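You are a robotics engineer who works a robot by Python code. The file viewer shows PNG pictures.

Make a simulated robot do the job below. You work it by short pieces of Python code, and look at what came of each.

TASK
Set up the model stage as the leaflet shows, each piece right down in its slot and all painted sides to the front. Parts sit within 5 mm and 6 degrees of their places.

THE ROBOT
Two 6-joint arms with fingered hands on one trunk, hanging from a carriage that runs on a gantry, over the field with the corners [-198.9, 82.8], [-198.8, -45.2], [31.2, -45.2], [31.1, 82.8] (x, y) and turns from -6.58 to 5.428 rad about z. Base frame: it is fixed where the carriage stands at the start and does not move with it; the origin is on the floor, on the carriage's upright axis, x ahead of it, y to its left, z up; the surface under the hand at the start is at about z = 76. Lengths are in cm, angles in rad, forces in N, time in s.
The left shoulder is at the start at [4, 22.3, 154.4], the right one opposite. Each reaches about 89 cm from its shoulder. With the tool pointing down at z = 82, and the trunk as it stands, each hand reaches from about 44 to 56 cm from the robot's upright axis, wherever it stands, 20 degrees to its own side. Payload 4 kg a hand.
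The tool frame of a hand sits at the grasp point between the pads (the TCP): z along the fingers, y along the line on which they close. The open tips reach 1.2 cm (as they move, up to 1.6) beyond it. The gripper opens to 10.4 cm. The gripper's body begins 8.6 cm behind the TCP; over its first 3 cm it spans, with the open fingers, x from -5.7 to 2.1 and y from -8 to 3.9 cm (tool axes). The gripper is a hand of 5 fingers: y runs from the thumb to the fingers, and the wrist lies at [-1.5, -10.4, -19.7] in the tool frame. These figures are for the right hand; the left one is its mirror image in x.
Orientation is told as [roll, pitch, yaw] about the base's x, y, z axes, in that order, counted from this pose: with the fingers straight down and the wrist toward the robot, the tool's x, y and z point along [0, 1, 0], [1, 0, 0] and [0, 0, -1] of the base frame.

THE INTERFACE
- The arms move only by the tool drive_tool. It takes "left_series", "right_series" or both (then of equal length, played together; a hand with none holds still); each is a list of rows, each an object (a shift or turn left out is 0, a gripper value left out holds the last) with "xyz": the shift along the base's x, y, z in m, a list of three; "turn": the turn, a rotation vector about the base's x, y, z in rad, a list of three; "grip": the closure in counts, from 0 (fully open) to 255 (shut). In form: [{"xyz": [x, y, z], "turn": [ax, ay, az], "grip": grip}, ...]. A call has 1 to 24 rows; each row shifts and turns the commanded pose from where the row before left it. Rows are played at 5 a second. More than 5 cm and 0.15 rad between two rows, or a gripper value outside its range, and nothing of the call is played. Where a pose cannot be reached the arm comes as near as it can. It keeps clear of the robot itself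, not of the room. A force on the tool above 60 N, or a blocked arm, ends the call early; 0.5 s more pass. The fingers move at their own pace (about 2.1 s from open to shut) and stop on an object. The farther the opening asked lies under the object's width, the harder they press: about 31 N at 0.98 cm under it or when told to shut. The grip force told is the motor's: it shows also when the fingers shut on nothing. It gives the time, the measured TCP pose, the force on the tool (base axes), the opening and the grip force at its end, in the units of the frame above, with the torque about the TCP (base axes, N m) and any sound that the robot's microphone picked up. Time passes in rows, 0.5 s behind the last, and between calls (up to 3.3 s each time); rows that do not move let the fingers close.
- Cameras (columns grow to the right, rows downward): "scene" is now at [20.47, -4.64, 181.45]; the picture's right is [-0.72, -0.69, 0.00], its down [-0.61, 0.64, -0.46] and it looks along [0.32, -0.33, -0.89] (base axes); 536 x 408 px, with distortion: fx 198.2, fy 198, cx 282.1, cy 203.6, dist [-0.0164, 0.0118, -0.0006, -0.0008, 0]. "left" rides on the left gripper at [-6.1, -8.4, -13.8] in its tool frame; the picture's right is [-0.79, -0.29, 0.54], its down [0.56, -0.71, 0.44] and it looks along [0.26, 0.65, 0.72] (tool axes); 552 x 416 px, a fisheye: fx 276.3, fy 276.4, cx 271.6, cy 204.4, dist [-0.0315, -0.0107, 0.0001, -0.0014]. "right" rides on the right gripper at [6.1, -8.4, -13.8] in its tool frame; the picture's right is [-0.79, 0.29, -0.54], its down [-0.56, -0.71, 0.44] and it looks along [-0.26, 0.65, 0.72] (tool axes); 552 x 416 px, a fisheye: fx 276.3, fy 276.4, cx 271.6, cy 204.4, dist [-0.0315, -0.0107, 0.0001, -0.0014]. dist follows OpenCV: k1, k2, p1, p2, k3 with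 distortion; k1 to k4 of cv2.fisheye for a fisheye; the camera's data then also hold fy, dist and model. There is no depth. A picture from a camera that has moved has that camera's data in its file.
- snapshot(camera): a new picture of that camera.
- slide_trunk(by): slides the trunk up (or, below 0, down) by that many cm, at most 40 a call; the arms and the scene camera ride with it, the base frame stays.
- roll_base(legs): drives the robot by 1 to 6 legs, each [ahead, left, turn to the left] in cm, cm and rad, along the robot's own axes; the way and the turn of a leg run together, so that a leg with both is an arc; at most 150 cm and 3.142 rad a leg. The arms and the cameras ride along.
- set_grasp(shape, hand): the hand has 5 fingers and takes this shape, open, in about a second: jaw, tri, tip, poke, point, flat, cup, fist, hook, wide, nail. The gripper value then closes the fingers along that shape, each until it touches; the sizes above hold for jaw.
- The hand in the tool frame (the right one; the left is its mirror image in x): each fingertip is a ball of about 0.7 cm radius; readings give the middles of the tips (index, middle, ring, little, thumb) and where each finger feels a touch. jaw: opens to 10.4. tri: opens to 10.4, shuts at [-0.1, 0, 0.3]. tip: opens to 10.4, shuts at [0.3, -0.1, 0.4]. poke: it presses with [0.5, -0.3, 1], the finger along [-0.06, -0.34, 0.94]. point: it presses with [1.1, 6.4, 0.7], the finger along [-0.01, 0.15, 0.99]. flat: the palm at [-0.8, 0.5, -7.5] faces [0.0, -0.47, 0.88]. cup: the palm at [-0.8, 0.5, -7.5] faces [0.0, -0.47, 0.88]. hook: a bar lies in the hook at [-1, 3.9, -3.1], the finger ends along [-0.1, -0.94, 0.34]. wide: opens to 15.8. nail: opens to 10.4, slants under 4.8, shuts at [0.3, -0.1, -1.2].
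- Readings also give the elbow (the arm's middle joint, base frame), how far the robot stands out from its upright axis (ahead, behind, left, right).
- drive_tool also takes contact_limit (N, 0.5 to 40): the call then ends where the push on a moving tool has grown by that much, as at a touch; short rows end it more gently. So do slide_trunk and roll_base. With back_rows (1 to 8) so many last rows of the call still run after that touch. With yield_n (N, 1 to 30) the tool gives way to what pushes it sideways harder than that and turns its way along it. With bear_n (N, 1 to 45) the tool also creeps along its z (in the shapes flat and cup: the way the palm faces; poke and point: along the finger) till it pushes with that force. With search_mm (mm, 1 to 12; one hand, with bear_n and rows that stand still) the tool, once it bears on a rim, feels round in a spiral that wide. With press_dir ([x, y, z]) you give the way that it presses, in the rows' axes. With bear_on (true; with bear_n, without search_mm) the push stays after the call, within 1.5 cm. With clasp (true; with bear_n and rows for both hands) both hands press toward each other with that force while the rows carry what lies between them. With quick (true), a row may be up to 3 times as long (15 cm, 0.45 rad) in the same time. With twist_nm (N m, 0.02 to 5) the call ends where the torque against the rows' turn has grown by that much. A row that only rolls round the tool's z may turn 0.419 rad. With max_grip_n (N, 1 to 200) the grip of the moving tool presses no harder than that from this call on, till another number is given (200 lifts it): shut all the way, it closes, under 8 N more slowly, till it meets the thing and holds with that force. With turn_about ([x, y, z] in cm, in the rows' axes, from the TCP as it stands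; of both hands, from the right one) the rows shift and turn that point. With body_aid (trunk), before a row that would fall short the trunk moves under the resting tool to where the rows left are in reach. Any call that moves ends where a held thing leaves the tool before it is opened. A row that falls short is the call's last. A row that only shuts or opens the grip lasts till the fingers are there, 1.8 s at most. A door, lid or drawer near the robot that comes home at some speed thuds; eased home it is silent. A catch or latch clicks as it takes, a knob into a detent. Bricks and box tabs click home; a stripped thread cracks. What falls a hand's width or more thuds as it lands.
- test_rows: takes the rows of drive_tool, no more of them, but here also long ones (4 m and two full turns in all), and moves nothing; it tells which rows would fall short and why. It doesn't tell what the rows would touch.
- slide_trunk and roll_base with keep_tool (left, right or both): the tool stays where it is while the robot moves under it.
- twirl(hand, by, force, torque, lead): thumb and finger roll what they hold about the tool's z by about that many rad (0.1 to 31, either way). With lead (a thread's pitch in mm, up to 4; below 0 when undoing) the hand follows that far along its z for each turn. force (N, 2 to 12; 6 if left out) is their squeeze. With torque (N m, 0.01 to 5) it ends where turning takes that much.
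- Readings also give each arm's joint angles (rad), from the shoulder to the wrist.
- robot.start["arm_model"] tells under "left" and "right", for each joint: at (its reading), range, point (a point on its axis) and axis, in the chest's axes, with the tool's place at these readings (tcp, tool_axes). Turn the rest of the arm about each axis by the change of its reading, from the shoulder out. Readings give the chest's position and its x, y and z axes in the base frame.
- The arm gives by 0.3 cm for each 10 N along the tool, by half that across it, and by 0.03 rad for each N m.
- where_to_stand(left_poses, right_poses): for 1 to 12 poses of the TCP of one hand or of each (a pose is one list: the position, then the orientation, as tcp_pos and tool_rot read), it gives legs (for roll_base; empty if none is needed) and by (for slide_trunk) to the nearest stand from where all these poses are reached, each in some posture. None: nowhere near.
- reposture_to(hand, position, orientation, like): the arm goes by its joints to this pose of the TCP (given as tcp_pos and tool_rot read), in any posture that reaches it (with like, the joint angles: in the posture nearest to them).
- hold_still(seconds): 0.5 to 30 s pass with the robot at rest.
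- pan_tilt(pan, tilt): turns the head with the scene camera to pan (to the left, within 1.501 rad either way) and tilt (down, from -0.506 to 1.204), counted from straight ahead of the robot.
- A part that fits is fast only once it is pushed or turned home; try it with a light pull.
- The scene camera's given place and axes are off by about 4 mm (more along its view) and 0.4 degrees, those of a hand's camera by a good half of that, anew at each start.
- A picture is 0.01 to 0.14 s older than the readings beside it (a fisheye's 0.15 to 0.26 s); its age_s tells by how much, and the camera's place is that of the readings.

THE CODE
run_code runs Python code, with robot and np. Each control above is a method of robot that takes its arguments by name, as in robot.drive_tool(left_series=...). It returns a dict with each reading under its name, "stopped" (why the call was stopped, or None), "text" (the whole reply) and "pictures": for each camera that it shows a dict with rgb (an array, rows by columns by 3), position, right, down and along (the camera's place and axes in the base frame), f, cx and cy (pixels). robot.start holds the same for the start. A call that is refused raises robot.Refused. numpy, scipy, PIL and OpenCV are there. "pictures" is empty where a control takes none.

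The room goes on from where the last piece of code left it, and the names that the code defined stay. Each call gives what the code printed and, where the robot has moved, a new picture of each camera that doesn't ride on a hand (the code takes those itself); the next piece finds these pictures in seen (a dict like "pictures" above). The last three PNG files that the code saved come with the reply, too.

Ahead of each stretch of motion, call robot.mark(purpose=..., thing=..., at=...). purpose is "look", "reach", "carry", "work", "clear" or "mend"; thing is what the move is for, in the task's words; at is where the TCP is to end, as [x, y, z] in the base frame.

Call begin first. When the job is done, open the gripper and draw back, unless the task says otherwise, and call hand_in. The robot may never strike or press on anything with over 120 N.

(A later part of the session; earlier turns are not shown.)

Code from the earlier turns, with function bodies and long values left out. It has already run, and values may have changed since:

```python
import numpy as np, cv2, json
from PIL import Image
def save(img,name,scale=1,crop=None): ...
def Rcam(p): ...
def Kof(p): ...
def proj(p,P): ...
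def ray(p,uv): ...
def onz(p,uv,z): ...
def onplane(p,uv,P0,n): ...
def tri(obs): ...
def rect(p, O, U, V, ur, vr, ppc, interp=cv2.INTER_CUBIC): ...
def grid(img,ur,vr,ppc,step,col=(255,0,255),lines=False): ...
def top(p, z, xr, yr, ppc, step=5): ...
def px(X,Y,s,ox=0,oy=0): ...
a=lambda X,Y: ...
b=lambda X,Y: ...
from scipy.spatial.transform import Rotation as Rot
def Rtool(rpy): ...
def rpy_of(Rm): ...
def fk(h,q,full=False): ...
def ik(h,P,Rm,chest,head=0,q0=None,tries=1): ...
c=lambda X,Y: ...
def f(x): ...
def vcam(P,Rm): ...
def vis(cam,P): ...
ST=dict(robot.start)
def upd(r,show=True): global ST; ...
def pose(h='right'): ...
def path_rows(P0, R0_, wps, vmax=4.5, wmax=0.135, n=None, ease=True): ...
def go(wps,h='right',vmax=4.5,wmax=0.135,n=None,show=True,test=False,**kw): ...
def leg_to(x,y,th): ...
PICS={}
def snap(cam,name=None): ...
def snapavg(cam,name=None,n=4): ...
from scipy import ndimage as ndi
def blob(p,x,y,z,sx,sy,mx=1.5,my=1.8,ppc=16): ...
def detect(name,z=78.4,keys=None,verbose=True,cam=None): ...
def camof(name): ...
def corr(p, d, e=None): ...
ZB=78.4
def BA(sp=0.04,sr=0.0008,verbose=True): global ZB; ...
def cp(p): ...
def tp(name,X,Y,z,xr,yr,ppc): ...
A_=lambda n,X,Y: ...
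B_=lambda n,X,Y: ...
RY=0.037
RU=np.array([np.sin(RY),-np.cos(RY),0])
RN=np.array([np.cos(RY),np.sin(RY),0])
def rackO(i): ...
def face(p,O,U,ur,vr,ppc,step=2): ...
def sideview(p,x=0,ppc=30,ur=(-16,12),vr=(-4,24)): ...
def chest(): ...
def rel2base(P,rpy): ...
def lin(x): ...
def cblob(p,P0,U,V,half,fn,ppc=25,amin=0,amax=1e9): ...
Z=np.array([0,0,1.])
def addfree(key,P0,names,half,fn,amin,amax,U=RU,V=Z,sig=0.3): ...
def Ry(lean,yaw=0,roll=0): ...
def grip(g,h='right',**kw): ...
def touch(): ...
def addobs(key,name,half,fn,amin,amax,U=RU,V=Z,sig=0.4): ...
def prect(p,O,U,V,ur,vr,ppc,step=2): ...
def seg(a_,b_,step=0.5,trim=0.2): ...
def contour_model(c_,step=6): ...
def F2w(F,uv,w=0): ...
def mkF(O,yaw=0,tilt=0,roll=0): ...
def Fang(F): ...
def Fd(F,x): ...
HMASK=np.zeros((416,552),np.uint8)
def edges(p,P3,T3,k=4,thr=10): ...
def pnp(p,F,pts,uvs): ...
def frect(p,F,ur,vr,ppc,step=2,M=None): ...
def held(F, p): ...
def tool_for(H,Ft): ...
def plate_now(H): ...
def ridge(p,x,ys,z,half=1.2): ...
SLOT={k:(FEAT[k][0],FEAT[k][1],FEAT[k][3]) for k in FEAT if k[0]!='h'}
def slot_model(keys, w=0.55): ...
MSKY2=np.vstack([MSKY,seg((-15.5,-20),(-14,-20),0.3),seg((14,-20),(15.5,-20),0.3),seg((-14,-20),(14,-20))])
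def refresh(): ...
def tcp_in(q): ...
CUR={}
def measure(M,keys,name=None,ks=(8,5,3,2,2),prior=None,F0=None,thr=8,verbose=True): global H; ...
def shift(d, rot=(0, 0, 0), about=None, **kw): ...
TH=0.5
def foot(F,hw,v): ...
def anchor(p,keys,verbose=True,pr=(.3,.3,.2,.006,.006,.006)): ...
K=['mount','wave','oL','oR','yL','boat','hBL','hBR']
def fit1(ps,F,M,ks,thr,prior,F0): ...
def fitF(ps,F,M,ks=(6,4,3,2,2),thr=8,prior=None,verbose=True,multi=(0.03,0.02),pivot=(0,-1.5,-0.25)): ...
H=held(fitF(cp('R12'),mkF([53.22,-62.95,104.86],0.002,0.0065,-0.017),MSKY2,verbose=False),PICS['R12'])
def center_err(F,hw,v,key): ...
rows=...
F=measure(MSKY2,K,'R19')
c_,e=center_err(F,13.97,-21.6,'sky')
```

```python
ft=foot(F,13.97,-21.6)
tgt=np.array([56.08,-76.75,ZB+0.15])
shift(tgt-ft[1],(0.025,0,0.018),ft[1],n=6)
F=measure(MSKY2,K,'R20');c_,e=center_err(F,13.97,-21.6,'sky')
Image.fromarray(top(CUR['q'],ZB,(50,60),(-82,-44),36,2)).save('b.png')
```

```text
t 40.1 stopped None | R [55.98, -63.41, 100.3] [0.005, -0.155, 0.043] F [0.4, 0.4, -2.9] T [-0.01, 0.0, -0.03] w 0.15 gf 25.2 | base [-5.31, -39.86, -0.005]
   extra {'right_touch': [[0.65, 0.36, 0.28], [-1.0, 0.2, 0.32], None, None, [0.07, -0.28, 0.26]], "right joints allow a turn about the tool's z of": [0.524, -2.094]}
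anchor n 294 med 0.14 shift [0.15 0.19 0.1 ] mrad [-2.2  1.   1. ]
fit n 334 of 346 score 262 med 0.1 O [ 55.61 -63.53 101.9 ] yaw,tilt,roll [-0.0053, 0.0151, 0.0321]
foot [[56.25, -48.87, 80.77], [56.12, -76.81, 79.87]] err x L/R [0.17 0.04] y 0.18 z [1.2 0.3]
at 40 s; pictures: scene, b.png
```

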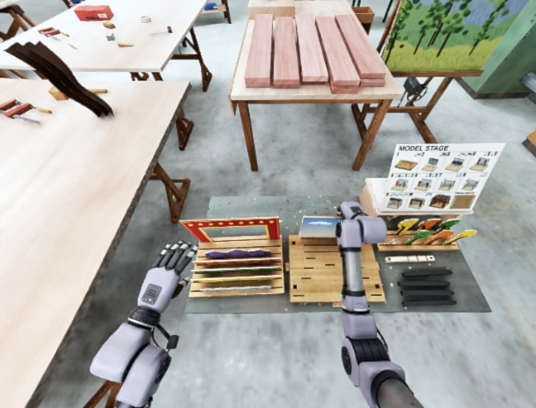

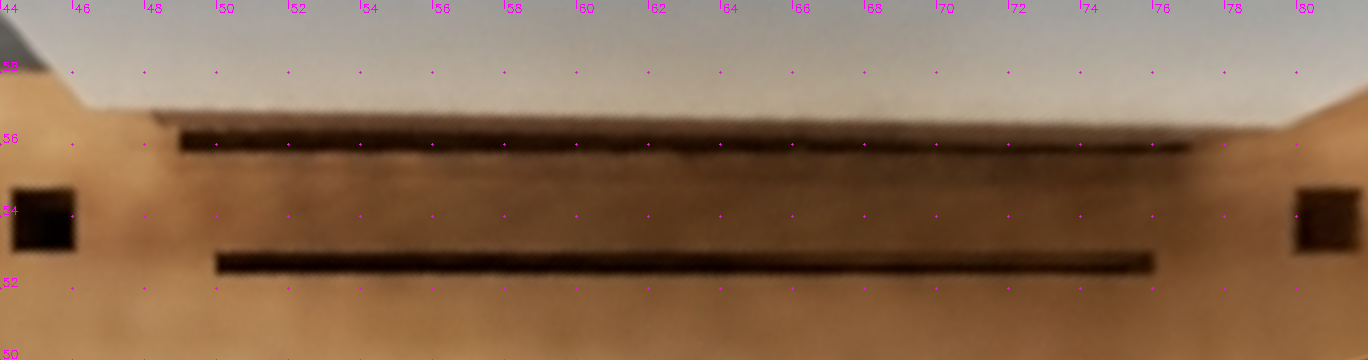

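```python
rows=[{'xyz':[-0.0003,0,-0.001],'turn':[0,0,0.002]},{'xyz':[-0.0003,0,-0.001],'turn':[0,0,0.001]}]+[{'xyz':[0,0,-0.0015]}]*5
r=upd(robot.drive_tool(right_series=rows,contact_limit=3))
F=measure(MSKY2,K,'R21');c_,e=center_err(F,13.97,-21.6,'sky')
Image.fromarray(top(CUR['q'],ZB,(50,60),(-82,-44),36,2)).save('b.png')
```

```text
t 41.8 stopped None | R [55.89, -63.34, 99.29] [0.005, -0.155, 0.043] F [-0.3, 0.5, -2.4] T [0.01, 0.0, 0.01] w 0.15 gf 25.6 | base [-5.31, -39.86, -0.005]
   extra {'right_touch': [[0.56, 0.28, 0.24], [-0.97, 0.21, 0.35], None, None, [0.02, -0.27, 0.29]], "right joints allow a turn about the tool's z of": [0.524, -2.094]}
anchor n 294 med 0.16 shift [0.04 0.21 0.21] mrad [-2.5  2.6 -2.2]
fit n 334 of 346 score 261 med 0.11 O [ 55.48 -63.55 101.06] yaw,tilt,roll [-0.0053, 0.0145, 0.0312]
foot [[56.11, -48.91, 79.92], [55.97, -76.86, 79.04]] err x L/R [ 0.03 -0.11] y 0.13 z [ 0.35 -0.53]
at 42 s; pictures: scene, b.png
```

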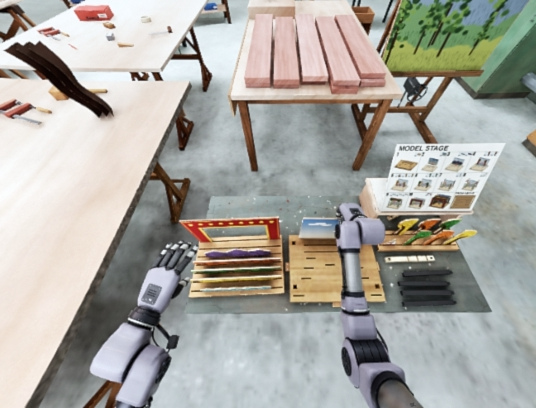

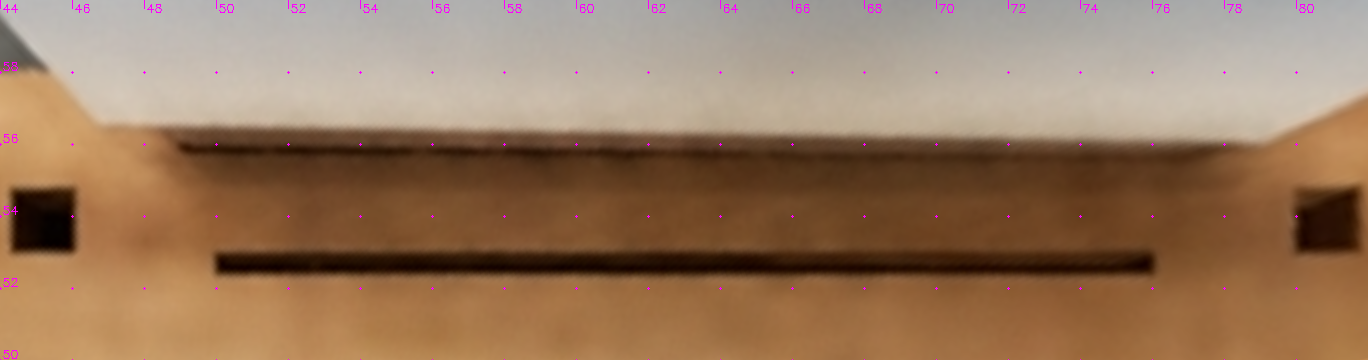

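```python
rows=[{'xyz':[0.0002,-0.001,0]},{'xyz':[0.0002,-0.001,0]}]+[{'xyz':[0.0002,0.0014,-0.0013],'turn':[-0.0075,0,0.0005]}]*4+[{'xyz':[0.0002,0,-0.002]}]*8
r=upd(robot.drive_tool(right_series=rows,contact_limit=5))
F=measure(MSKY2,K,'R22');c_,e=center_err(F,13.97,-21.6,'sky')
Image.fromarray(top(CUR['q'],ZB,(50,60),(-82,-44),36,2)).save('b.png')
```

```text
t 43.9 stopped stopped in row 8 (right hand): the force on the tool changed by as much as was asked; the commanded pose now lies on the row's line, as far along as the tool got | R [55.94, -63.08, 98.98] [-0.028, -0.154, 0.057] F [0.0, 0.1, -2.0] T [-0.02, 0.0, 0.01] w 0.15 gf 25.3 | base [-5.31, -39.86, -0.005]
   extra {'right_touch': [[0.64, 0.32, 0.31], [-1.09, 0.22, 0.29], None, None, [0.04, -0.24, 0.3]], "right joints allow a turn about the tool's z of": [0.349, -2.094], 'stopped in row 8 (right hand)': "the force on the tool changed by as much as was asked; the commanded pose now lies on the row's line, as far along as the tool got"}
anchor n 294 med 0.16 shift [0.08 0.03 0.13] mrad [-1.7  2.6 -0.3]
fit n 334 of 346 score 255 med 0.13 O [ 55.64 -63.22 100.63] yaw,tilt,roll [-0.0013, 0.0073, 0.0094]
foot [[56.06, -49.05, 79.18], [56.03, -77.01, 78.91]] err x L/R [-0.02 -0.05] y -0.01 z [-0.39 -0.66]
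at 44 s; pictures: scene, b.png
```

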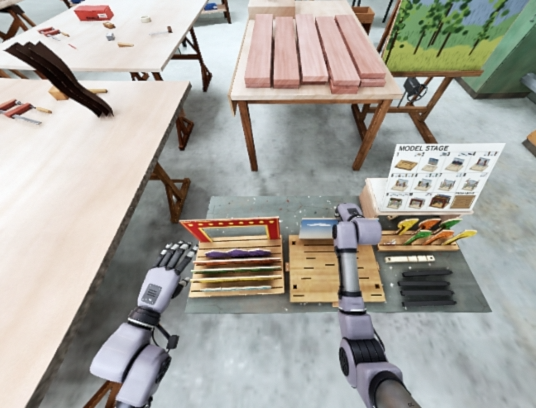

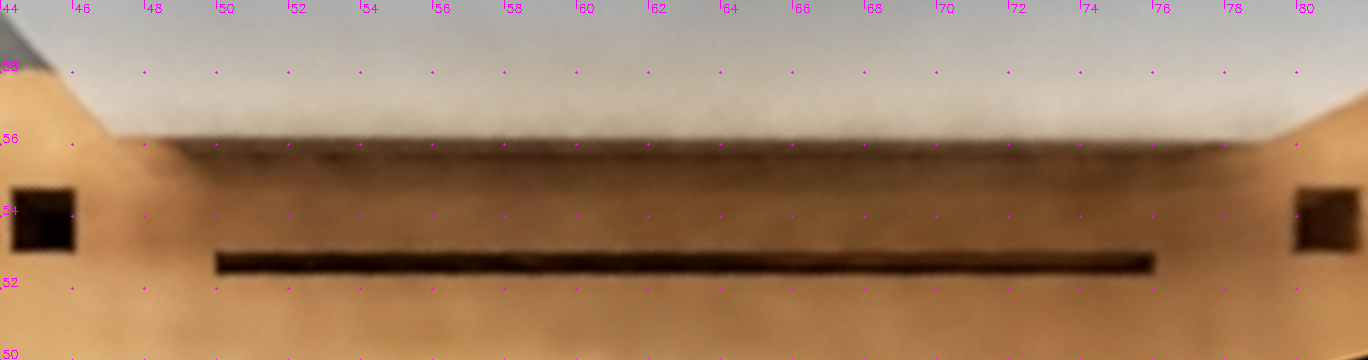

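```python
rows=[{'xyz':[0.0003,0,-0.002]}]*3+[{'xyz':[0,0,-0.002]}]*5
r=upd(robot.drive_tool(right_series=rows,contact_limit=14))
F=measure(MSKY2,K,'R23');c_,e=center_err(F,13.97,-21.6,'sky')
Image.fromarray(top(CUR['q'],ZB,(50,60),(-82,-44),36,2)).save('b.png');print(H[0])
```

```text
t 45.8 stopped None | R [56.29, -62.88, 98.02] [-0.026, -0.162, 0.058] F [-0.4, 3.3, 5.4] T [-0.02, 0.05, -0.02] w 0.15 gf 25.2 | base [-5.31, -39.86, -0.005]
   extra {'right_touch': [[0.56, 0.27, 0.18], [-1.01, 0.3, 0.3], None, None, [-0.03, -0.37, 0.28]], "right joints allow a turn about the tool's z of": [0.349, -1.92]}
anchor n 285 med 0.16 shift [0.09 0.03 0.25] mrad [-2.2  6.  -1.4]
fit n 333 of 346 score 260 med 0.12 O [ 55.92 -62.96  99.61] yaw,tilt,roll [-0.0007, -0.006, -0.0035]
foot [[56.04, -49.06, 77.98], [56.02, -77.03, 78.07]] err x L/R [-0.04 -0.06] y -0.03 z [-1.59 -1.5 ]
[-0.1  -0.16 -1.43]
at 46 s; pictures: scene, b.png
```

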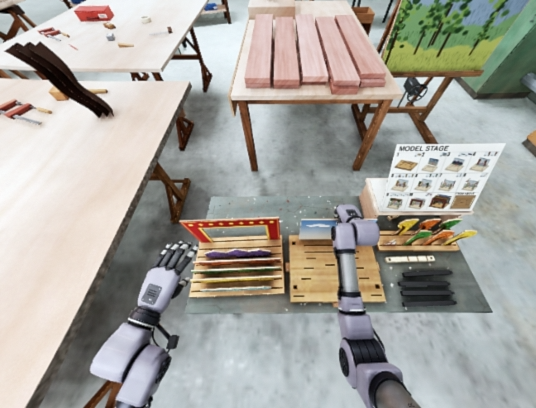

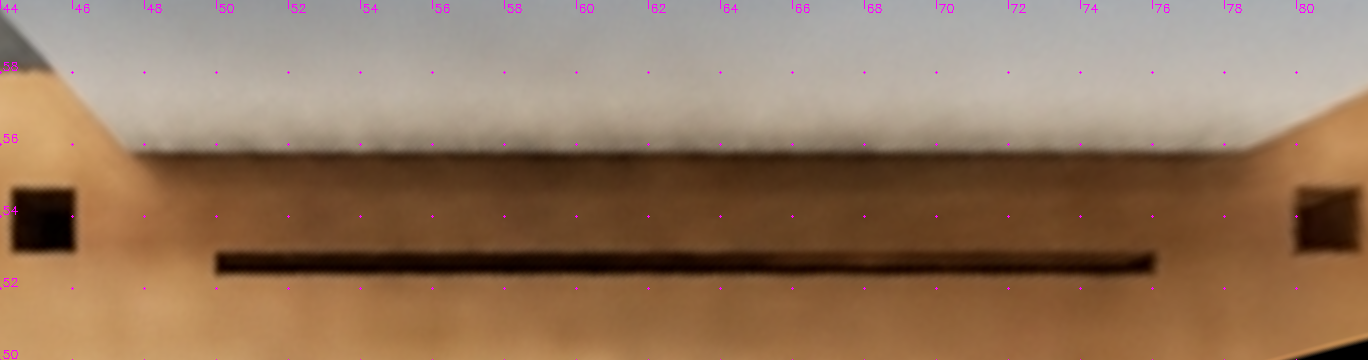

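```python
robot.mark(purpose='clear',thing='sky backdrop',at=[55.5,-63,106])
rows=[{'xyz':[0.001,0.0003,0.001]},{'grip':208},{},{}]
upd(robot.drive_tool(right_series=rows))
P,Rm=pose()
go([(P+[0,0,3],),(P+[-2.5,0,8],Ry(0.25,0.03))],vmax=2.5)
p=snap('right','R24');q=anchor(p,K+['yR','gL']);FSKY=fitF(q,F,MSKY2);save(p['rgb'],'a.png',2)
```

```text
t 47.6 stopped None | R [56.31, -62.87, 97.49] [-0.028, -0.156, 0.059] F [-0.8, -1.0, 0.5] T [-0.02, -0.01, -0.01] w 2.07 gf 0.1 | base [-5.31, -39.86, -0.005]
   extra {'left_mean force': [-0.24, 0.08, -0.07], 'right_mean force': [-0.03, 0.06, 0.32], "right joints allow a turn about the tool's z of": [0.349, -1.92]}
t 49.1 stopped None | R [53.67, -63.03, 105.39] [0.0, -0.246, 0.021] F [0.2, 0.1, 0.0] T [0.0, 0.02, -0.01] w 2.07 gf 0.0 | base [-5.31, -39.86, -0.005]
   extra {"right joints allow a turn about the tool's z of": [0.175, -1.92]}
anchor n 301 med 0.12 shift [0.06 0.2  0.17] mrad [-2.6  1.7  0.4]
fit n 339 of 346 score 269 med 0.11 O [ 55.78 -62.93  99.61] yaw,tilt,roll [-0.0014, 0.0012, -0.0048]
at 49 s; pictures: scene, a.png
```

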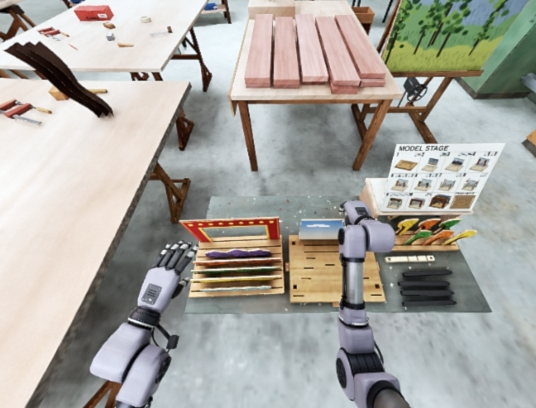

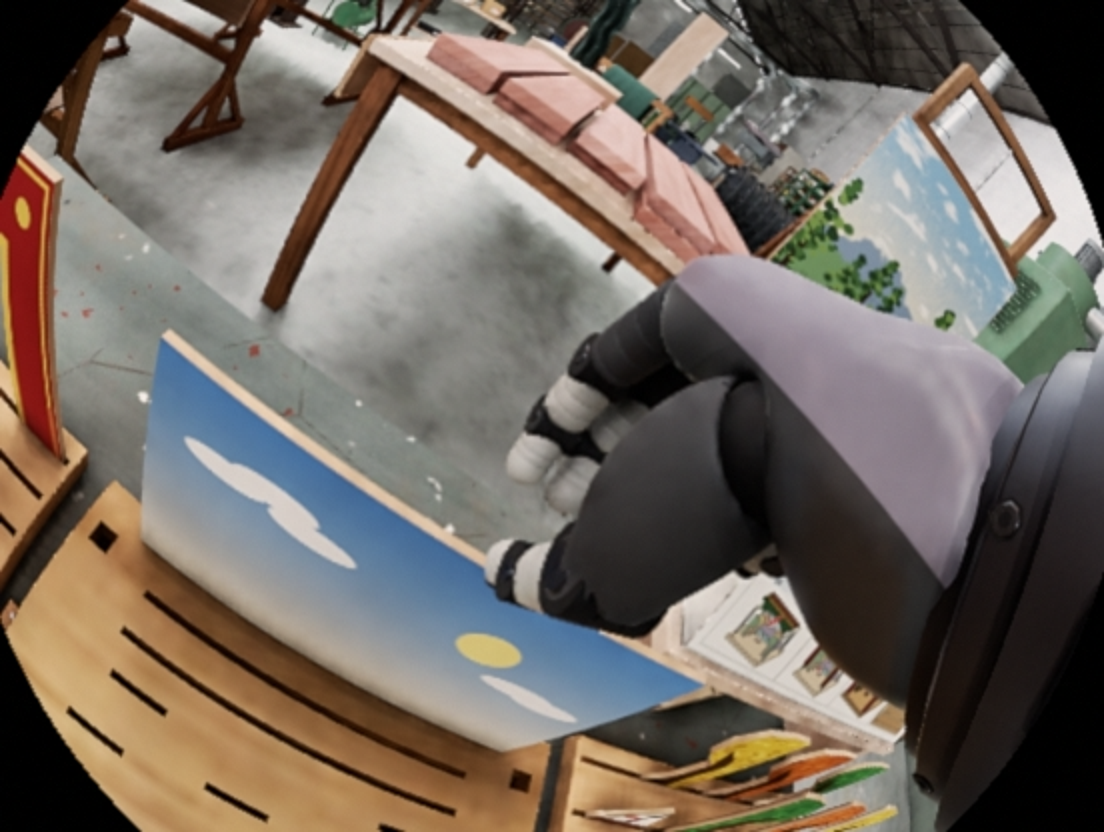

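```python
robot.mark(purpose='reach',thing='waves',at=[33.1,-19.7,80.9])
upd(robot.roll_base(legs=[leg_to(-10,3,0.0)]))
PW=np.array([33.0,-19.7,85.5])
go([(PW+[1,0,6],Ry(0.3,RY)),(PW,Ry(0.3,RY),211)])
p=snap('right','R25');save(p['rgb'],'a.png',2)
Image.fromarray(face(cp(p),rackO(0)-RN*0.25,RU,(-22,22),(75,86),32,1)).save('b.png')
Image.fromarray(top(cp(p),78.35,(28,60),(-42,2),28,2)).save('c.png')
```

```text
t 51.9 stopped None | R [48.98, -20.03, 105.4] [0.001, -0.246, 0.026] F [-0.6, 0.2, -0.4] T [0.03, -0.02, -0.04] w 2.07 gf 0.1 | base [-9.64, 2.79, -0.001]
t 54.2 stopped None | R [32.94, -19.73, 85.65] [0.003, -0.299, 0.039] F [-0.3, 0.0, 0.1] T [0.02, 0.02, 0.0] w 1.72 gf 0.0 | base [-9.64, 2.83, -0.001]
   extra {"right joints allow a turn about the tool's z of": [0.175, -2.967]}
at 54 s; pictures: scene, a.png, b.png, c.png
```

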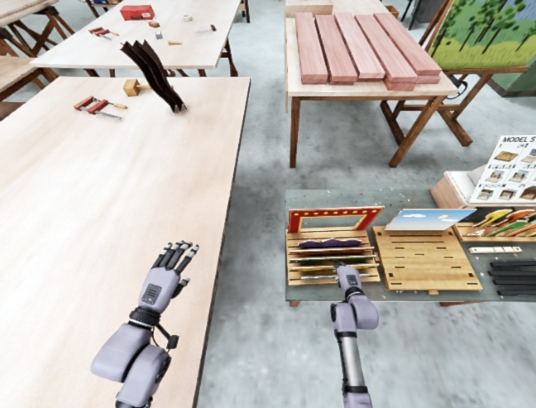

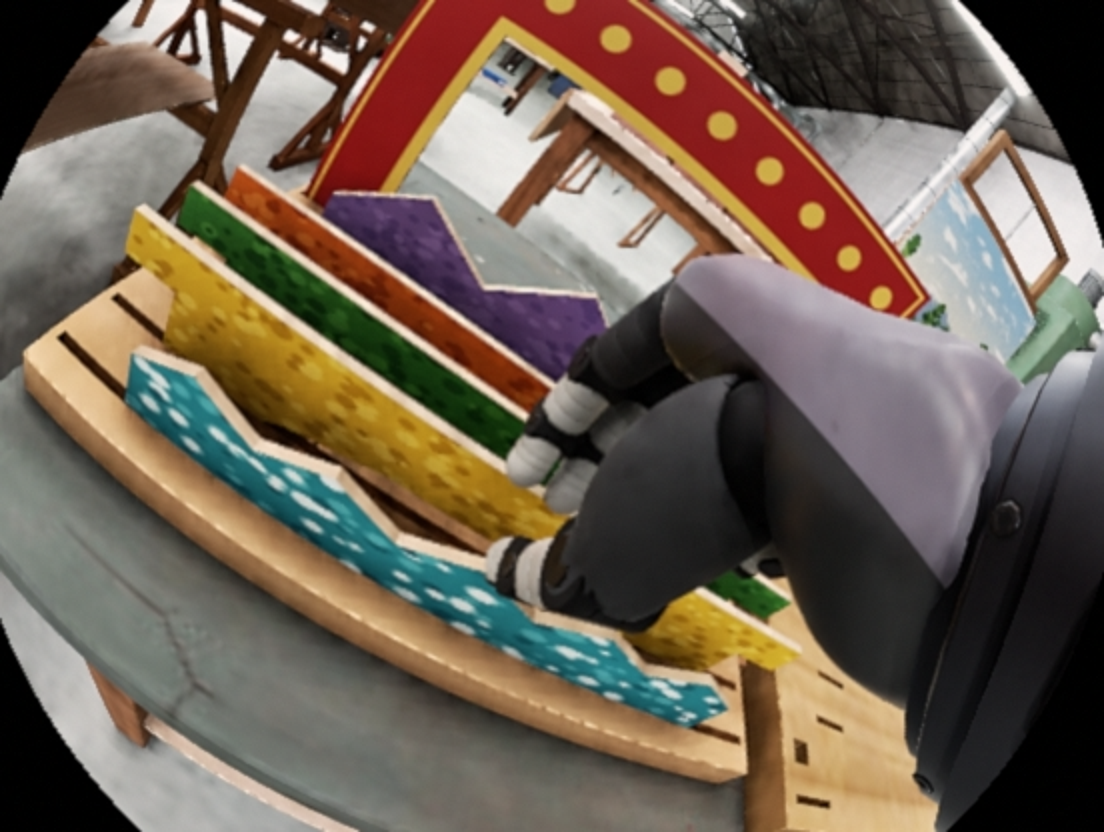

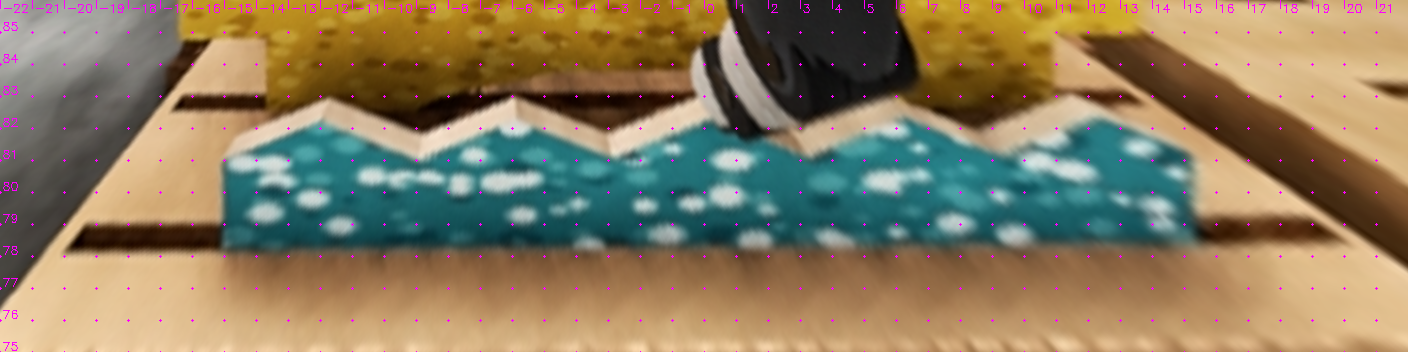

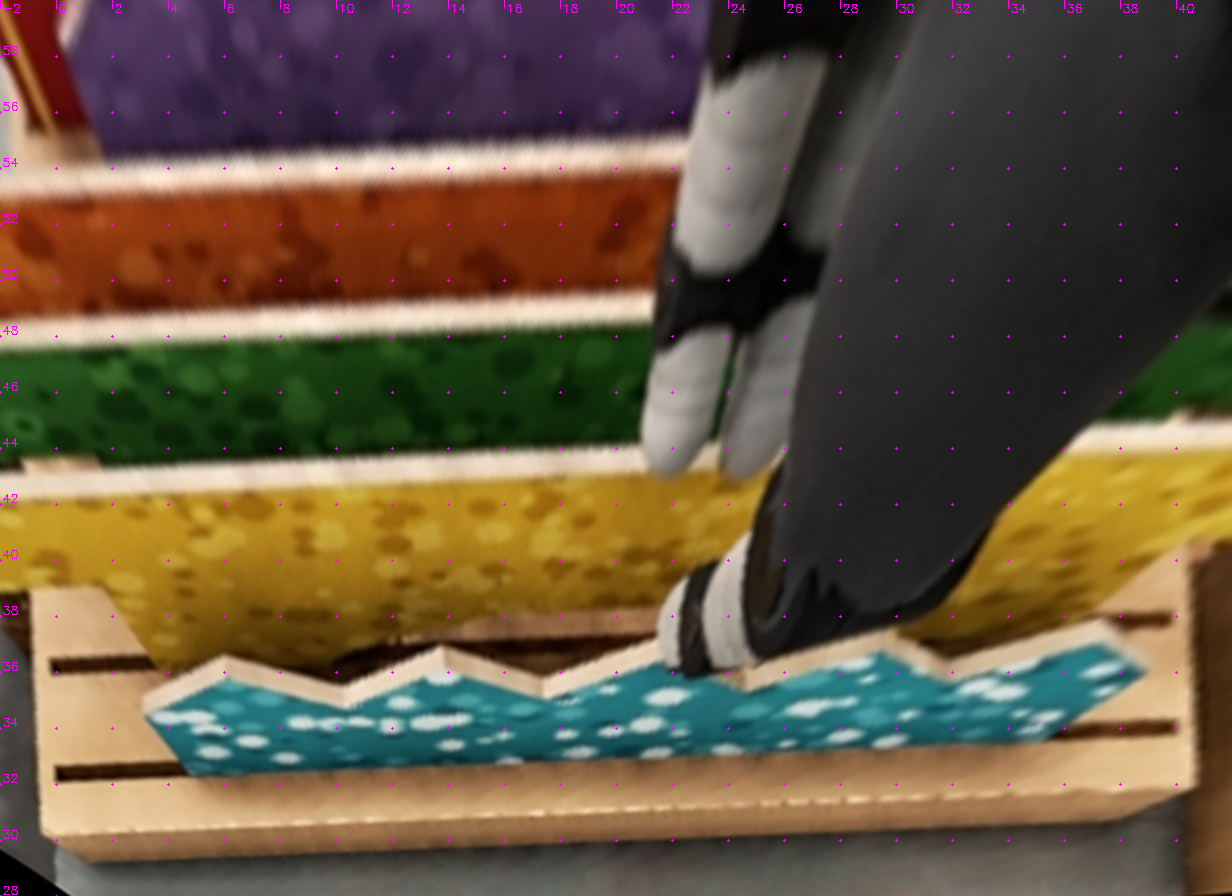

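```python
def polyM(pts,step=0.5,trim=0.25): return np.vstack([seg(pts[i],pts[i+1],step,trim) for i in range(len(pts)-1)])
wv=[(-15,-4.0)]+[(u,0 if u%6==0 else -1.2) for u in range(-15,16,3)]+[(15,-4.0)]
MW=polyM(wv,0.4)
Fw=fitF(cp('R25'),mkF(rackO(0)-RN*0.25+Z*82.25,RY),MW,multi=None,prior=np.array([1,1,1,.02,.02,.02]))
G=F2w(Fw,(0,-1.35),-0.25)[0]+[-0.1,0.1,0];print(G)
r=go([(G,)],vmax=1.2,contact_limit=4)
if not r['stopped']:
    r=grip(255,max_grip_n=25)
    p=snap('right','R26');Fw=fitF(cp(p),Fw,MW,multi=None,prior=np.array([1,1,1,.05,.05,.05]));H=held(Fw,p)
    robot.mark(purpose='carry',thing='waves',at=[49.3,-63,82.2])
    P,Rm=pose()
    go([(P+[0,0,2.5],),(P+[0.3,0,8],Ry(0.15,RY))],vmax=2)
    p=snap('right','R27');save(p['rgb'],'a.png',2)
    Fh=fitF(cp(p),mkF(plate_now(H)[0],RY,0),MW,multi=(0.05,0.02),prior=np.array([.3,.3,.3,.1,.1,.1]));H=held(Fh,p)
    Image.fromarray(frect(cp(p),Fh,(-17,17),(-8,2),40,1,M=MW)).save('b.png')
```

```text
fit n 82 of 82 score 60 med 0.12 O [ 32.76 -19.88  82.5 ] yaw,tilt,roll [0.0397, 0.0089, -0.003]
[ 32.92 -19.77  81.16]
t 56.4 stopped None | R [32.91, -19.87, 81.03] [0.003, -0.299, 0.039] F [0.4, -0.2, -0.7] T [-0.01, 0.0, 0.02] w 1.73 gf 0.1 | base [-9.64, 2.83, -0.001]
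   extra {"right joints allow a turn about the tool's z of": [0.0, -2.967]}
t 57.5 stopped None | R [32.87, -19.87, 81.02] [0.003, -0.296, 0.041] F [0.1, -0.2, -0.3] T [-0.01, -0.01, 0.05] w 0.09 gf 25.0 | base [-9.64, 2.83, -0.001]
   extra {'left_mean force': [0.02, -0.16, -0.18], 'right_mean force': [0.13, 0.1, 0.53], 'right_touch': [[0.64, 0.19, 0.37], [-0.99, 0.23, 0.3], None, None, [-0.04, -0.41, 0.41]], "right joints allow a turn about the tool's z of": [0.0, -2.967]}
fit n 67 of 82 score 50 med 0.12 O [ 32.53 -19.87  82.48] yaw,tilt,roll [0.0391, 0.0357, -0.0006]
t 59.2 stopped None | R [33.27, -19.82, 89.06] [0.001, -0.156, 0.032] F [0.0, 0.4, -0.3] T [-0.01, -0.03, 0.03] w 0.01 gf 25.0 | base [-9.64, 2.83, -0.001]
   extra {'right_touch': [[0.57, 0.33, 0.32], [-0.99, 0.28, 0.29], None, None, [0.01, -0.29, 0.34]], "right joints allow a turn about the tool's z of": [0.175, -2.269]}
fit n 61 of 82 score 27 med 0.42 O [ 32.88 -20.16  90.92] yaw,tilt,roll [0.0524, -0.0261, 0.0277]
at 59 s; pictures: scene, a.png, b.png
```

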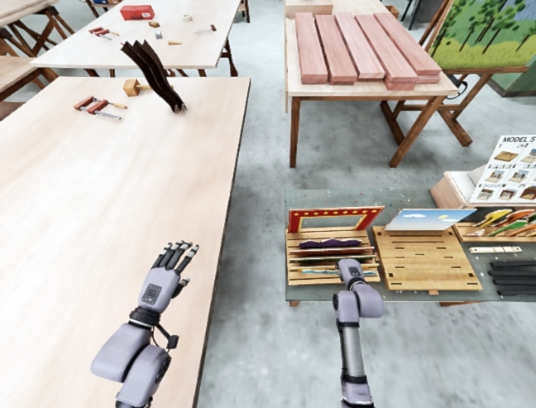

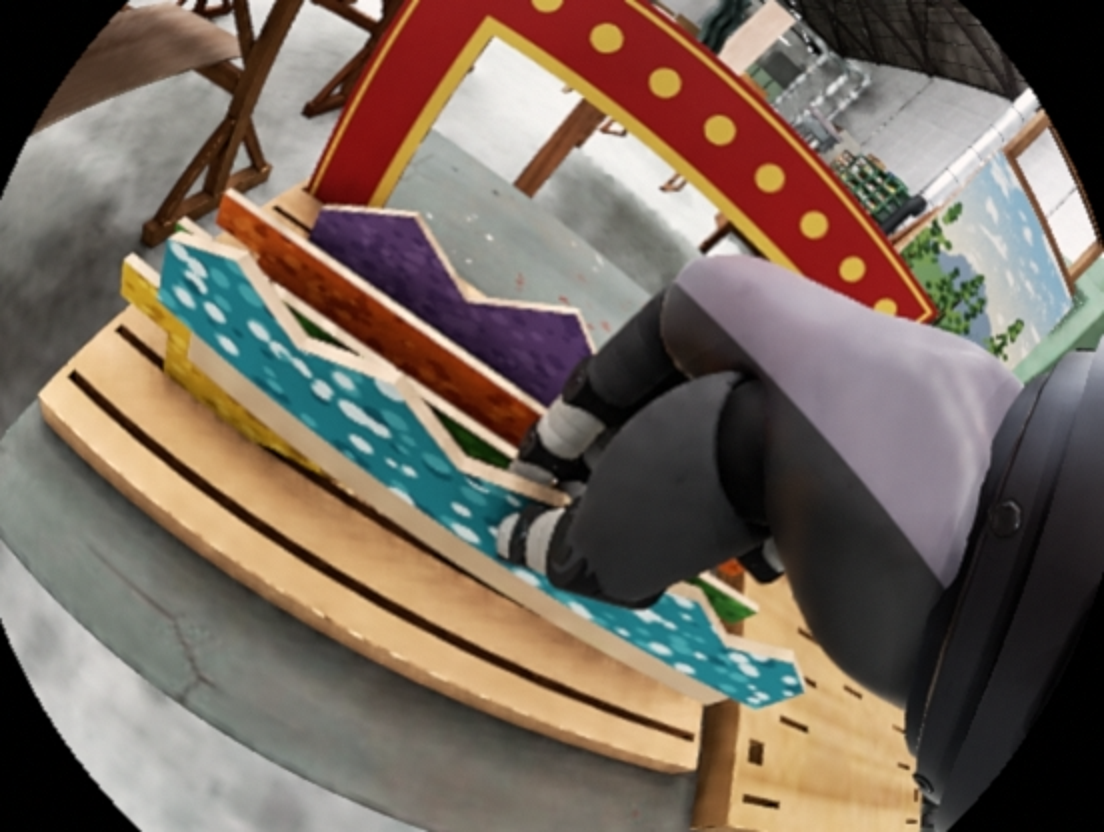

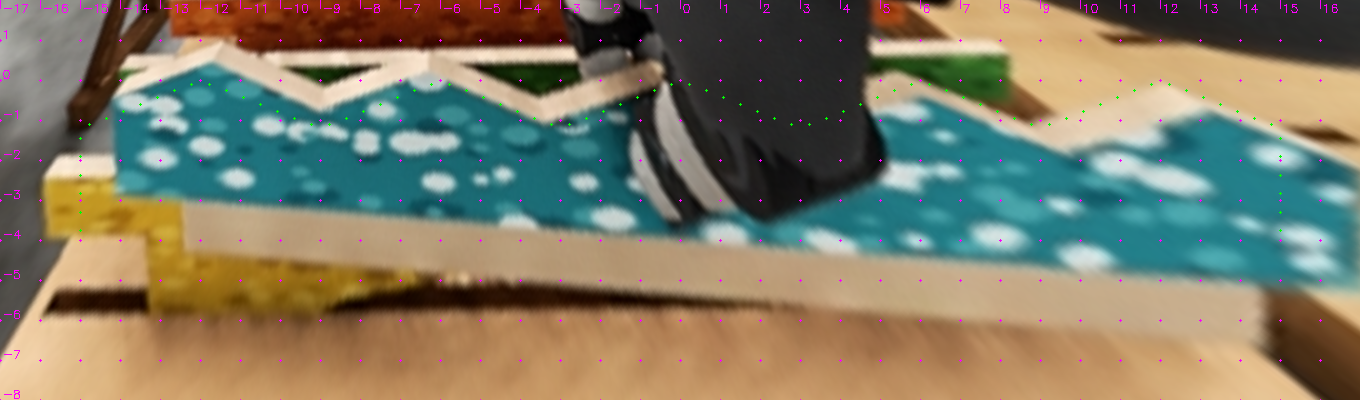

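```python
from matplotlib.path import Path as MPath
def texture(p,F,outline,step=0.3,margin=0.0):
    o=np.array(outline,float);g=np.array([(u,v) for u in np.arange(o[:,0].min(),o[:,0].max(),step)+step/2 for v in np.arange(o[:,1].min(),o[:,1].max(),step)+step/2])
    g=g[MPath(o).contains_points(g)]
    uv=proj(p,F2w(F,g));ok=(uv[:,0]>2)&(uv[:,0]<549)&(uv[:,1]>2)&(uv[:,1]<413);g=g[ok];uv=uv[ok]
    ok=HMASK[uv[:,1].round().astype(int),uv[:,0].round().astype(int)]==0;g=g[ok];uv=uv[ok].astype(np.float32)
    return g,cv2.remap(p['rgb'].astype(np.float32),uv[:,:1],uv[:,1:],cv2.INTER_LINEAR)[:,0]
def coarse(p,F,T,pivot=(0,-1.5,-0.25),rng=(0.06,0.15,0.14),verbose=False):
    g,col=T;pv=np.array(pivot);C=F[0]+F[1]@pv
    if len(g)>1200: i=np.random.RandomState(0).choice(len(g),1200,replace=False);g=g[i];col=col[i]
    ch=lambda c_:c_/(c_.sum(-1,keepdims=True)+30)
    ref=ch(col);ims={s:cv2.GaussianBlur(p['rgb'].astype(np.float32),(0,0),s) for s in(0.7,1.5)}
    def mk(x): dR=Rot.from_rotvec(x[3:]).as_matrix();return (C+x[:3]+dR@(F[0]-C),dR@F[1])
    def res(x,s):
        uv=proj(p,F2w(mk(x),g)).astype(np.float32);c_=cv2.remap(ims[s],uv[:,:1],uv[:,1:],cv2.INTER_LINEAR)[:,0]
        w=1-cv2.remap(HMASK.astype(np.float32),uv[:,:1],uv[:,1:],cv2.INTER_LINEAR,borderValue=1)
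        return (ch(c_)-ref)*w,w
    def cost(x,s):
        r,w=res(x,s);e=(r**2).sum(1);return (e/(e+0.06**2)).sum()/max(w.sum(),1)+0.03*((x[:3]/0.3)**2).sum()
    cands=sorted(((cost(np.r_[0,0,0,a_,b_,c_],1.5),a_,b_,c_) for a_ in np.linspace(-rng[0],rng[0],5) for b_ in np.linspace(-rng[1],rng[1],5) for c_ in np.linspace(-rng[2],rng[2],11)))
    from scipy.optimize import minimize
    sc=np.array([.2,.2,.2,.02,.04,.02]);best=None
    for c_ in cands[:3]:
        x0=np.r_[0,0,0,c_[1:]]/sc
        r=minimize(lambda y:cost(y*sc,0.7),x0,method='Nelder-Mead',options=dict(initial_simplex=np.vstack([x0,x0+np.eye(6)]),maxfev=350))
        if best is None or r.fun<best.fun: best=r
    if verbose: print('coarse',round(best.fun,3),(best.x*sc).round(3).tolist())
    return mk(best.x*sc)
TW=texture(cp('R25'),fitF(cp('R25'),mkF(rackO(0)-RN*0.25+Z*82.25,RY),MW,multi=None,verbose=False,prior=np.array([1,1,1,.02,.02,.02])),wv)
p=PICS['R27'];P,Rm=p['tcp'];H=held(Fw,PICS['R26'])
Fh=coarse(cp(p),mkF(plate_now(H)[0],RY,0),TW,verbose=True)
MW2=np.vstack([MW,seg((-15,-4),(15,-4),0.6)])
Fh=fitF(cp(p),Fh,MW2,ks=(3,2,2),multi=None);H=held(Fh,p);print(H[0])
Image.fromarray(frect(cp(p),Fh,(-17,17),(-8,2),40,1,M=MW2)).save('b.png')
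```

```text
Traceback (most recent call last):
  File "code50", line 2, in <module>
    from matplotlib.path import Path as MPath
ModuleNotFoundError: No module named 'matplotlib'
at 59 s; pictures: none, as the robot has not moved
```

```python
from scipy.optimize import minimize
def texture(p,F,outline,step=0.3):
    o=np.array(outline,np.float32);g=np.array([(u,v) for u in np.arange(o[:,0].min(),o[:,0].max(),step)+step/2 for v in np.arange(o[:,1].min(),o[:,1].max(),step)+step/2])
    g=g[[cv2.pointPolygonTest(o.reshape(-1,1,2),(float(u),float(v)),True)>0.05 for u,v in g]]
    uv=proj(p,F2w(F,g));ok=(uv[:,0]>2)&(uv[:,0]<549)&(uv[:,1]>2)&(uv[:,1]<413);g=g[ok];uv=uv[ok]
    ok=HMASK[uv[:,1].round().astype(int),uv[:,0].round().astype(int)]==0;g=g[ok];uv=uv[ok].astype(np.float32)
    return g,cv2.remap(p['rgb'].astype(np.float32),uv[:,:1].copy(),uv[:,1:].copy(),cv2.INTER_LINEAR)[:,0]
def coarse(p,F,T,pivot=(0,-1.5,-0.25),rng=(0.06,0.15,0.14),verbose=False):
    g,col=T;pv=np.array(pivot);C=F[0]+F[1]@pv
    if len(g)>1200: i=np.random.RandomState(0).choice(len(g),1200,replace=False);g=g[i];col=col[i]
    ch=lambda c_:c_/(c_.sum(-1,keepdims=True)+30)
    ref=ch(col);ims={s:cv2.GaussianBlur(p['rgb'].astype(np.float32),(0,0),s) for s in(0.7,1.5)};HM=HMASK.astype(np.float32)
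    def mk(x): dR=Rot.from_rotvec(x[3:]).as_matrix();return (C+x[:3]+dR@(F[0]-C),dR@F[1])
    def cost(x,s):
        uv=proj(p,F2w(mk(x),g)).astype(np.float32);U_,V_=uv[:,:1].copy(),uv[:,1:].copy();c_=cv2.remap(ims[s],U_,V_,cv2.INTER_LINEAR)[:,0]
        w=1-cv2.remap(HM,U_,V_,cv2.INTER_LINEAR,borderValue=1)[:,0]
        e=((ch(c_)-ref)**2).sum(1);return (w*e/(e+0.06**2)).sum()/max(w.sum(),1)+0.01*((x[:3]/0.3)**2).sum()
    cands=sorted(((cost(np.r_[0,0,0,a_,b_,c_],1.5),a_,b_,c_) for a_ in np.linspace(-rng[0],rng[0],5) for b_ in np.linspace(-rng[1],rng[1],5) for c_ in np.linspace(-rng[2],rng[2],11)))
    sc=np.array([.2,.2,.2,.02,.04,.02]);best=None
    for c_ in cands[:3]:
        x0=np.r_[0,0,0,c_[1:]]/sc
        r=minimize(lambda y:cost(y*sc,0.7),x0,method='Nelder-Mead',options=dict(initial_simplex=np.vstack([x0,x0+np.eye(6)]),maxfev=350))
        if best is None or r.fun<best.fun: best=r
    if verbose: print('coarse',round(best.fun,3),(best.x*sc).round(3).tolist())
    return mk(best.x*sc)
TW=texture(cp('R25'),fitF(cp('R25'),mkF(rackO(0)-RN*0.25+Z*82.25,RY),MW,multi=None,verbose=False,prior=np.array([1,1,1,.02,.02,.02])),wv)
p=PICS['R27'];P,Rm=p['tcp'];H=held(Fw,PICS['R26'])
Fh=coarse(cp(p),mkF(plate_now(H)[0],RY,0),TW,verbose=True)
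MW2=np.vstack([MW,seg((-15,-4),(15,-4),0.6)])
Fh=fitF(cp(p),Fh,MW2,ks=(3,2,2),multi=None);H=held(Fh,p);print(H[0])
Image.fromarray(frect(cp(p),Fh,(-17,17),(-8,2),40,1,M=MW2)).save('b.png')
```

```text
coarse 0.118 [-0.121, -0.03, 0.096, -0.007, 0.02, -0.068]
fit n 110 of 132 score 86 med 0.11 O [ 33.02 -19.83  90.66] yaw,tilt,roll [-0.0297, -0.0055, -0.0056]
[-0.    0.   -1.62]
at 59 s; pictures: b.png
```

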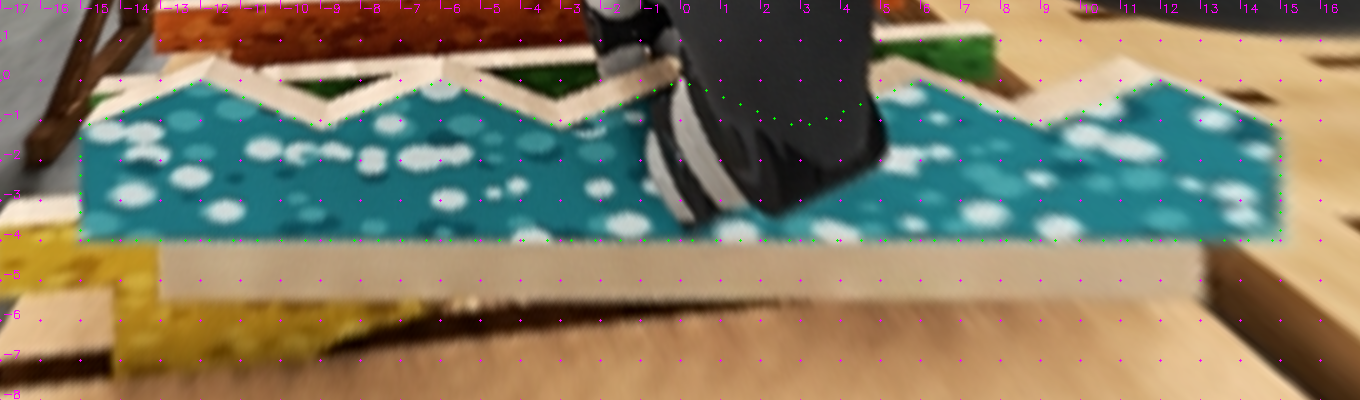

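```python
MW3=np.vstack([MW2,seg((-13,-5.5),(13,-5.5),0.6),seg((-13,-4),(-13,-5.5),0.3),seg((13,-4),(13,-5.5),0.3)])
def measure(M,keys,T=None,name=None,ks=(3,2,2),prior=None,thr=8,verbose=True,rng=(0.04,0.06,0.05),pivot=(0,-1.5,-0.25)):
    global H
    p=snap('right',name);q=anchor(p,keys,verbose) if keys else cp(p);q['raw']=p
    P,Rm=tcp_in(q);F=(P+Rm@H[0],Rm@H[1])
    if T is not None: F=coarse(q,F,T,pivot,rng)
    F=fitF(q,F,M,ks=ks,prior=prior,thr=thr,verbose=verbose,multi=None if T is not None else (0.03,0.02),pivot=pivot)
    H=(Rm.T@(F[0]-P),Rm.T@F[1]);CUR.update(q=q,F=F,P=P,R=Rm,p=p)
    return F
def hoverF(key,hw,vf,h,lead=-1,roll=0.03,tilt=0.0,inset=0.25,uc=0.0):
    # frame with the leading tab corner h above the slot; lead -1: left corner, +1: right corner
    G_=mkF([0,0,0],0,tilt,lead*roll);s_=SLOT[key]
    c_=F2w(G_,(uc+lead*hw,vf),-TH/2)[0]
    return (np.array([s_[0],s_[1]-lead*(hw-inset),ZB+h])-c_,G_[1])
def moveF(F,Ft,keep_tilt=True,**kw):
    dR=Ft[1]@F[1].T;P,Rm=pose()
    Pn=Ft[0]+dR@(CUR['P']-F[0]);return go([(P+Pn-CUR['P'],dR@Rm)],**kw)
upd(robot.roll_base(legs=[leg_to(-6.5,-40.3,0.0)]))
Ft=hoverF('wave',13,-5.5,0.8)
P,Rm=tool_for(H,Ft);P0,_=pose()
go([([P[0]-3,P[1],P[2]+2.5],Rm),(P,Rm)],vmax=3)
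KW=['mount','wave','oL','oR','yL','yR','gL','boat','hBL']
F=measure(MW3,['oL','oR','yL','yR','gL','boat','hBL'],TW,'R28');c_,e=center_err(F,13,-5.5,'wave')
save(CUR['p']['rgb'],'a.png',2)
```

```text
t 62.1 stopped None | R [36.64, -62.58, 89.02] [0.001, -0.155, 0.037] F [-0.5, 0.1, -1.6] T [-0.01, 0.01, 0.03] w 0.01 gf 25.3 | base [-6.26, -39.98, 0.002]
   extra {'right_touch': [[0.65, 0.3, 0.25], [-1.02, 0.23, 0.34], None, None, [-0.08, -0.3, 0.32]]}
t 63.7 stopped None | R [49.28, -63.04, 84.74] [-0.022, -0.157, 0.068] F [0.0, -0.1, -1.1] T [0.02, 0.02, -0.02] w 0.01 gf 25.1 | base [-6.26, -40.02, 0.002]
   extra {'right_touch': [[0.6, 0.23, 0.34], [-1.04, 0.23, 0.41], None, None, [-0.02, -0.32, 0.32]], "right joints allow a turn about the tool's z of": [0.873, -1.745]}
anchor n 111 med 0.37 shift [0.09 0.14 0.2 ] mrad [-0.3  4.1 -3.7]
fit n 159 of 183 score 116 med 0.14 O [ 48.96 -63.14  86.33] yaw,tilt,roll [-0.0065, -0.0069, -0.0291]
foot [[49.25, -50.31, 80.45], [49.09, -76.3, 81.21]] err x L/R [-0.13 -0.29] y -0.28 z [0.88 1.64]
at 64 s; pictures: scene, a.png
```

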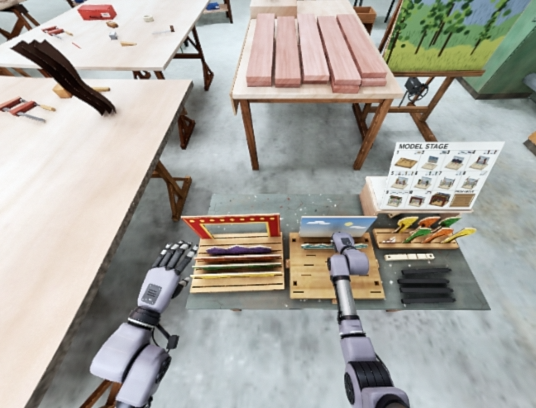

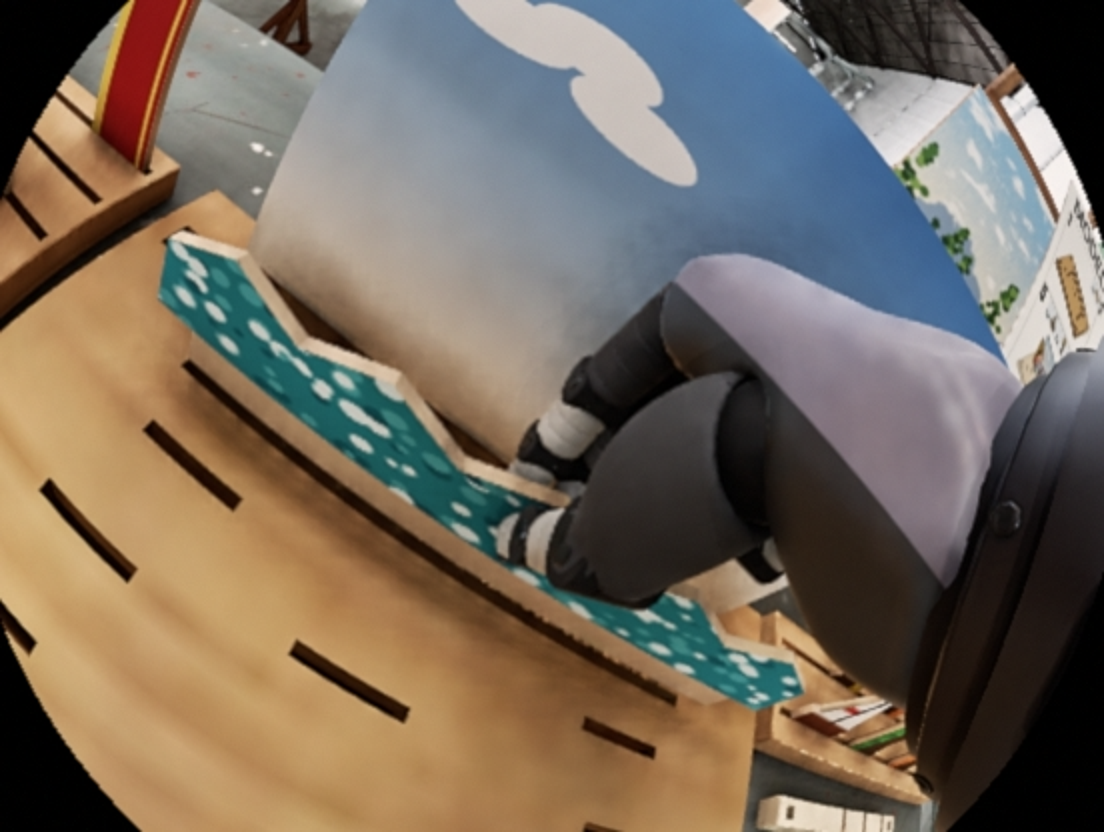

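```python
q=CUR['q']
def edge1(q,P0,D,T,half=0.5,ppc=100,L=0.4,sign=0):
    im=rect(q,P0,T,D,(-L,L),(-half,half),ppc).astype(float)[...,0].mean(1)
    g=ndi.gaussian_filter1d(im,3,order=1)*(-sign if sign else 1);j=np.argmax(g if sign else abs(g));return half-j/ppc
def slotdims(q,k):
    x,y,L=SLOT[k];X=np.array([1.,0,0]);Y=np.array([0,1.,0])
    f=np.mean([edge1(q,[x-.28,y+s,ZB],X,Y,.25,sign=-1) for s in np.linspace(-L/2+.7,L/2-.7,5)])+x-.28
    b_=np.mean([edge1(q,[x+.28,y+s,ZB],X,Y,.25,sign=1) for s in np.linspace(-L/2+.7,L/2-.7,5)])+x+.28
    l=edge1(q,[x,y+L/2,ZB],Y,X,.35,L=.12,sign=1)+y+L/2;r_=edge1(q,[x,y-L/2,ZB],Y,X,.35,L=.12,sign=-1)+y-L/2
    print(k,'x',round((f+b_)/2,3),'w',round(b_-f,3),'front',round(f,3),'y',round((l+r_)/2,3),'L',round(l-r_,3),'| model',np.round(SLOT[k],2))
for k in ['oL','oR','yL','boat','wave']: slotdims(q,k)
q2=anchor(PICS['R24'],['mount','wave','oL','oR','yL','boat','hBL','hBR'])
for k in ['oL','yL','boat','wave','mount']: slotdims(q2,k)
Image.fromarray(top(q,ZB,(36,56),(-80,-42),36,1)).save('b.png')
```

```text
oL x 46.283 w 0.616 front 45.975 y -52.983 L 4.4 | model [ 46.29 -52.99   4.35]
oR x 46.268 w 0.624 front 45.956 y -73.018 L 4.42 | model [ 46.27 -73.02   4.35]
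yL x 41.789 w 0.614 front 41.482 y -51.595 L 4.41 | model [ 41.79 -51.57   4.35]
boat x 43.272 w 0.618 front 42.963 y -61.484 L 4.42 | model [ 43.27 -61.51   4.35]
wave x 49.369 w 0.59 front 49.074 y -63.035 L 26.1 | model [ 49.38 -63.02  26.15]
anchor n 301 med 0.12 shift [0.06 0.2  0.17] mrad [-2.6  1.7  0.4]
oL x 46.285 w 0.552 front 46.009 y -52.998 L 4.39 | model [ 46.29 -52.99   4.35]
yL x 41.778 w 0.528 front 41.514 y -51.595 L 4.41 | model [ 41.79 -51.57   4.35]
boat x 43.266 w 0.546 front 42.993 y -61.479 L 4.37 | model [ 43.27 -61.51   4.35]
wave x 49.392 w 0.576 front 49.104 y -63.015 L 26.04 | model [ 49.38 -63.02  26.15]
mount x 52.694 w 0.6 front 52.394 y -63.01 L 26.01 | model [ 52.7  -63.02  26.15]
at 64 s; pictures: b.png
```

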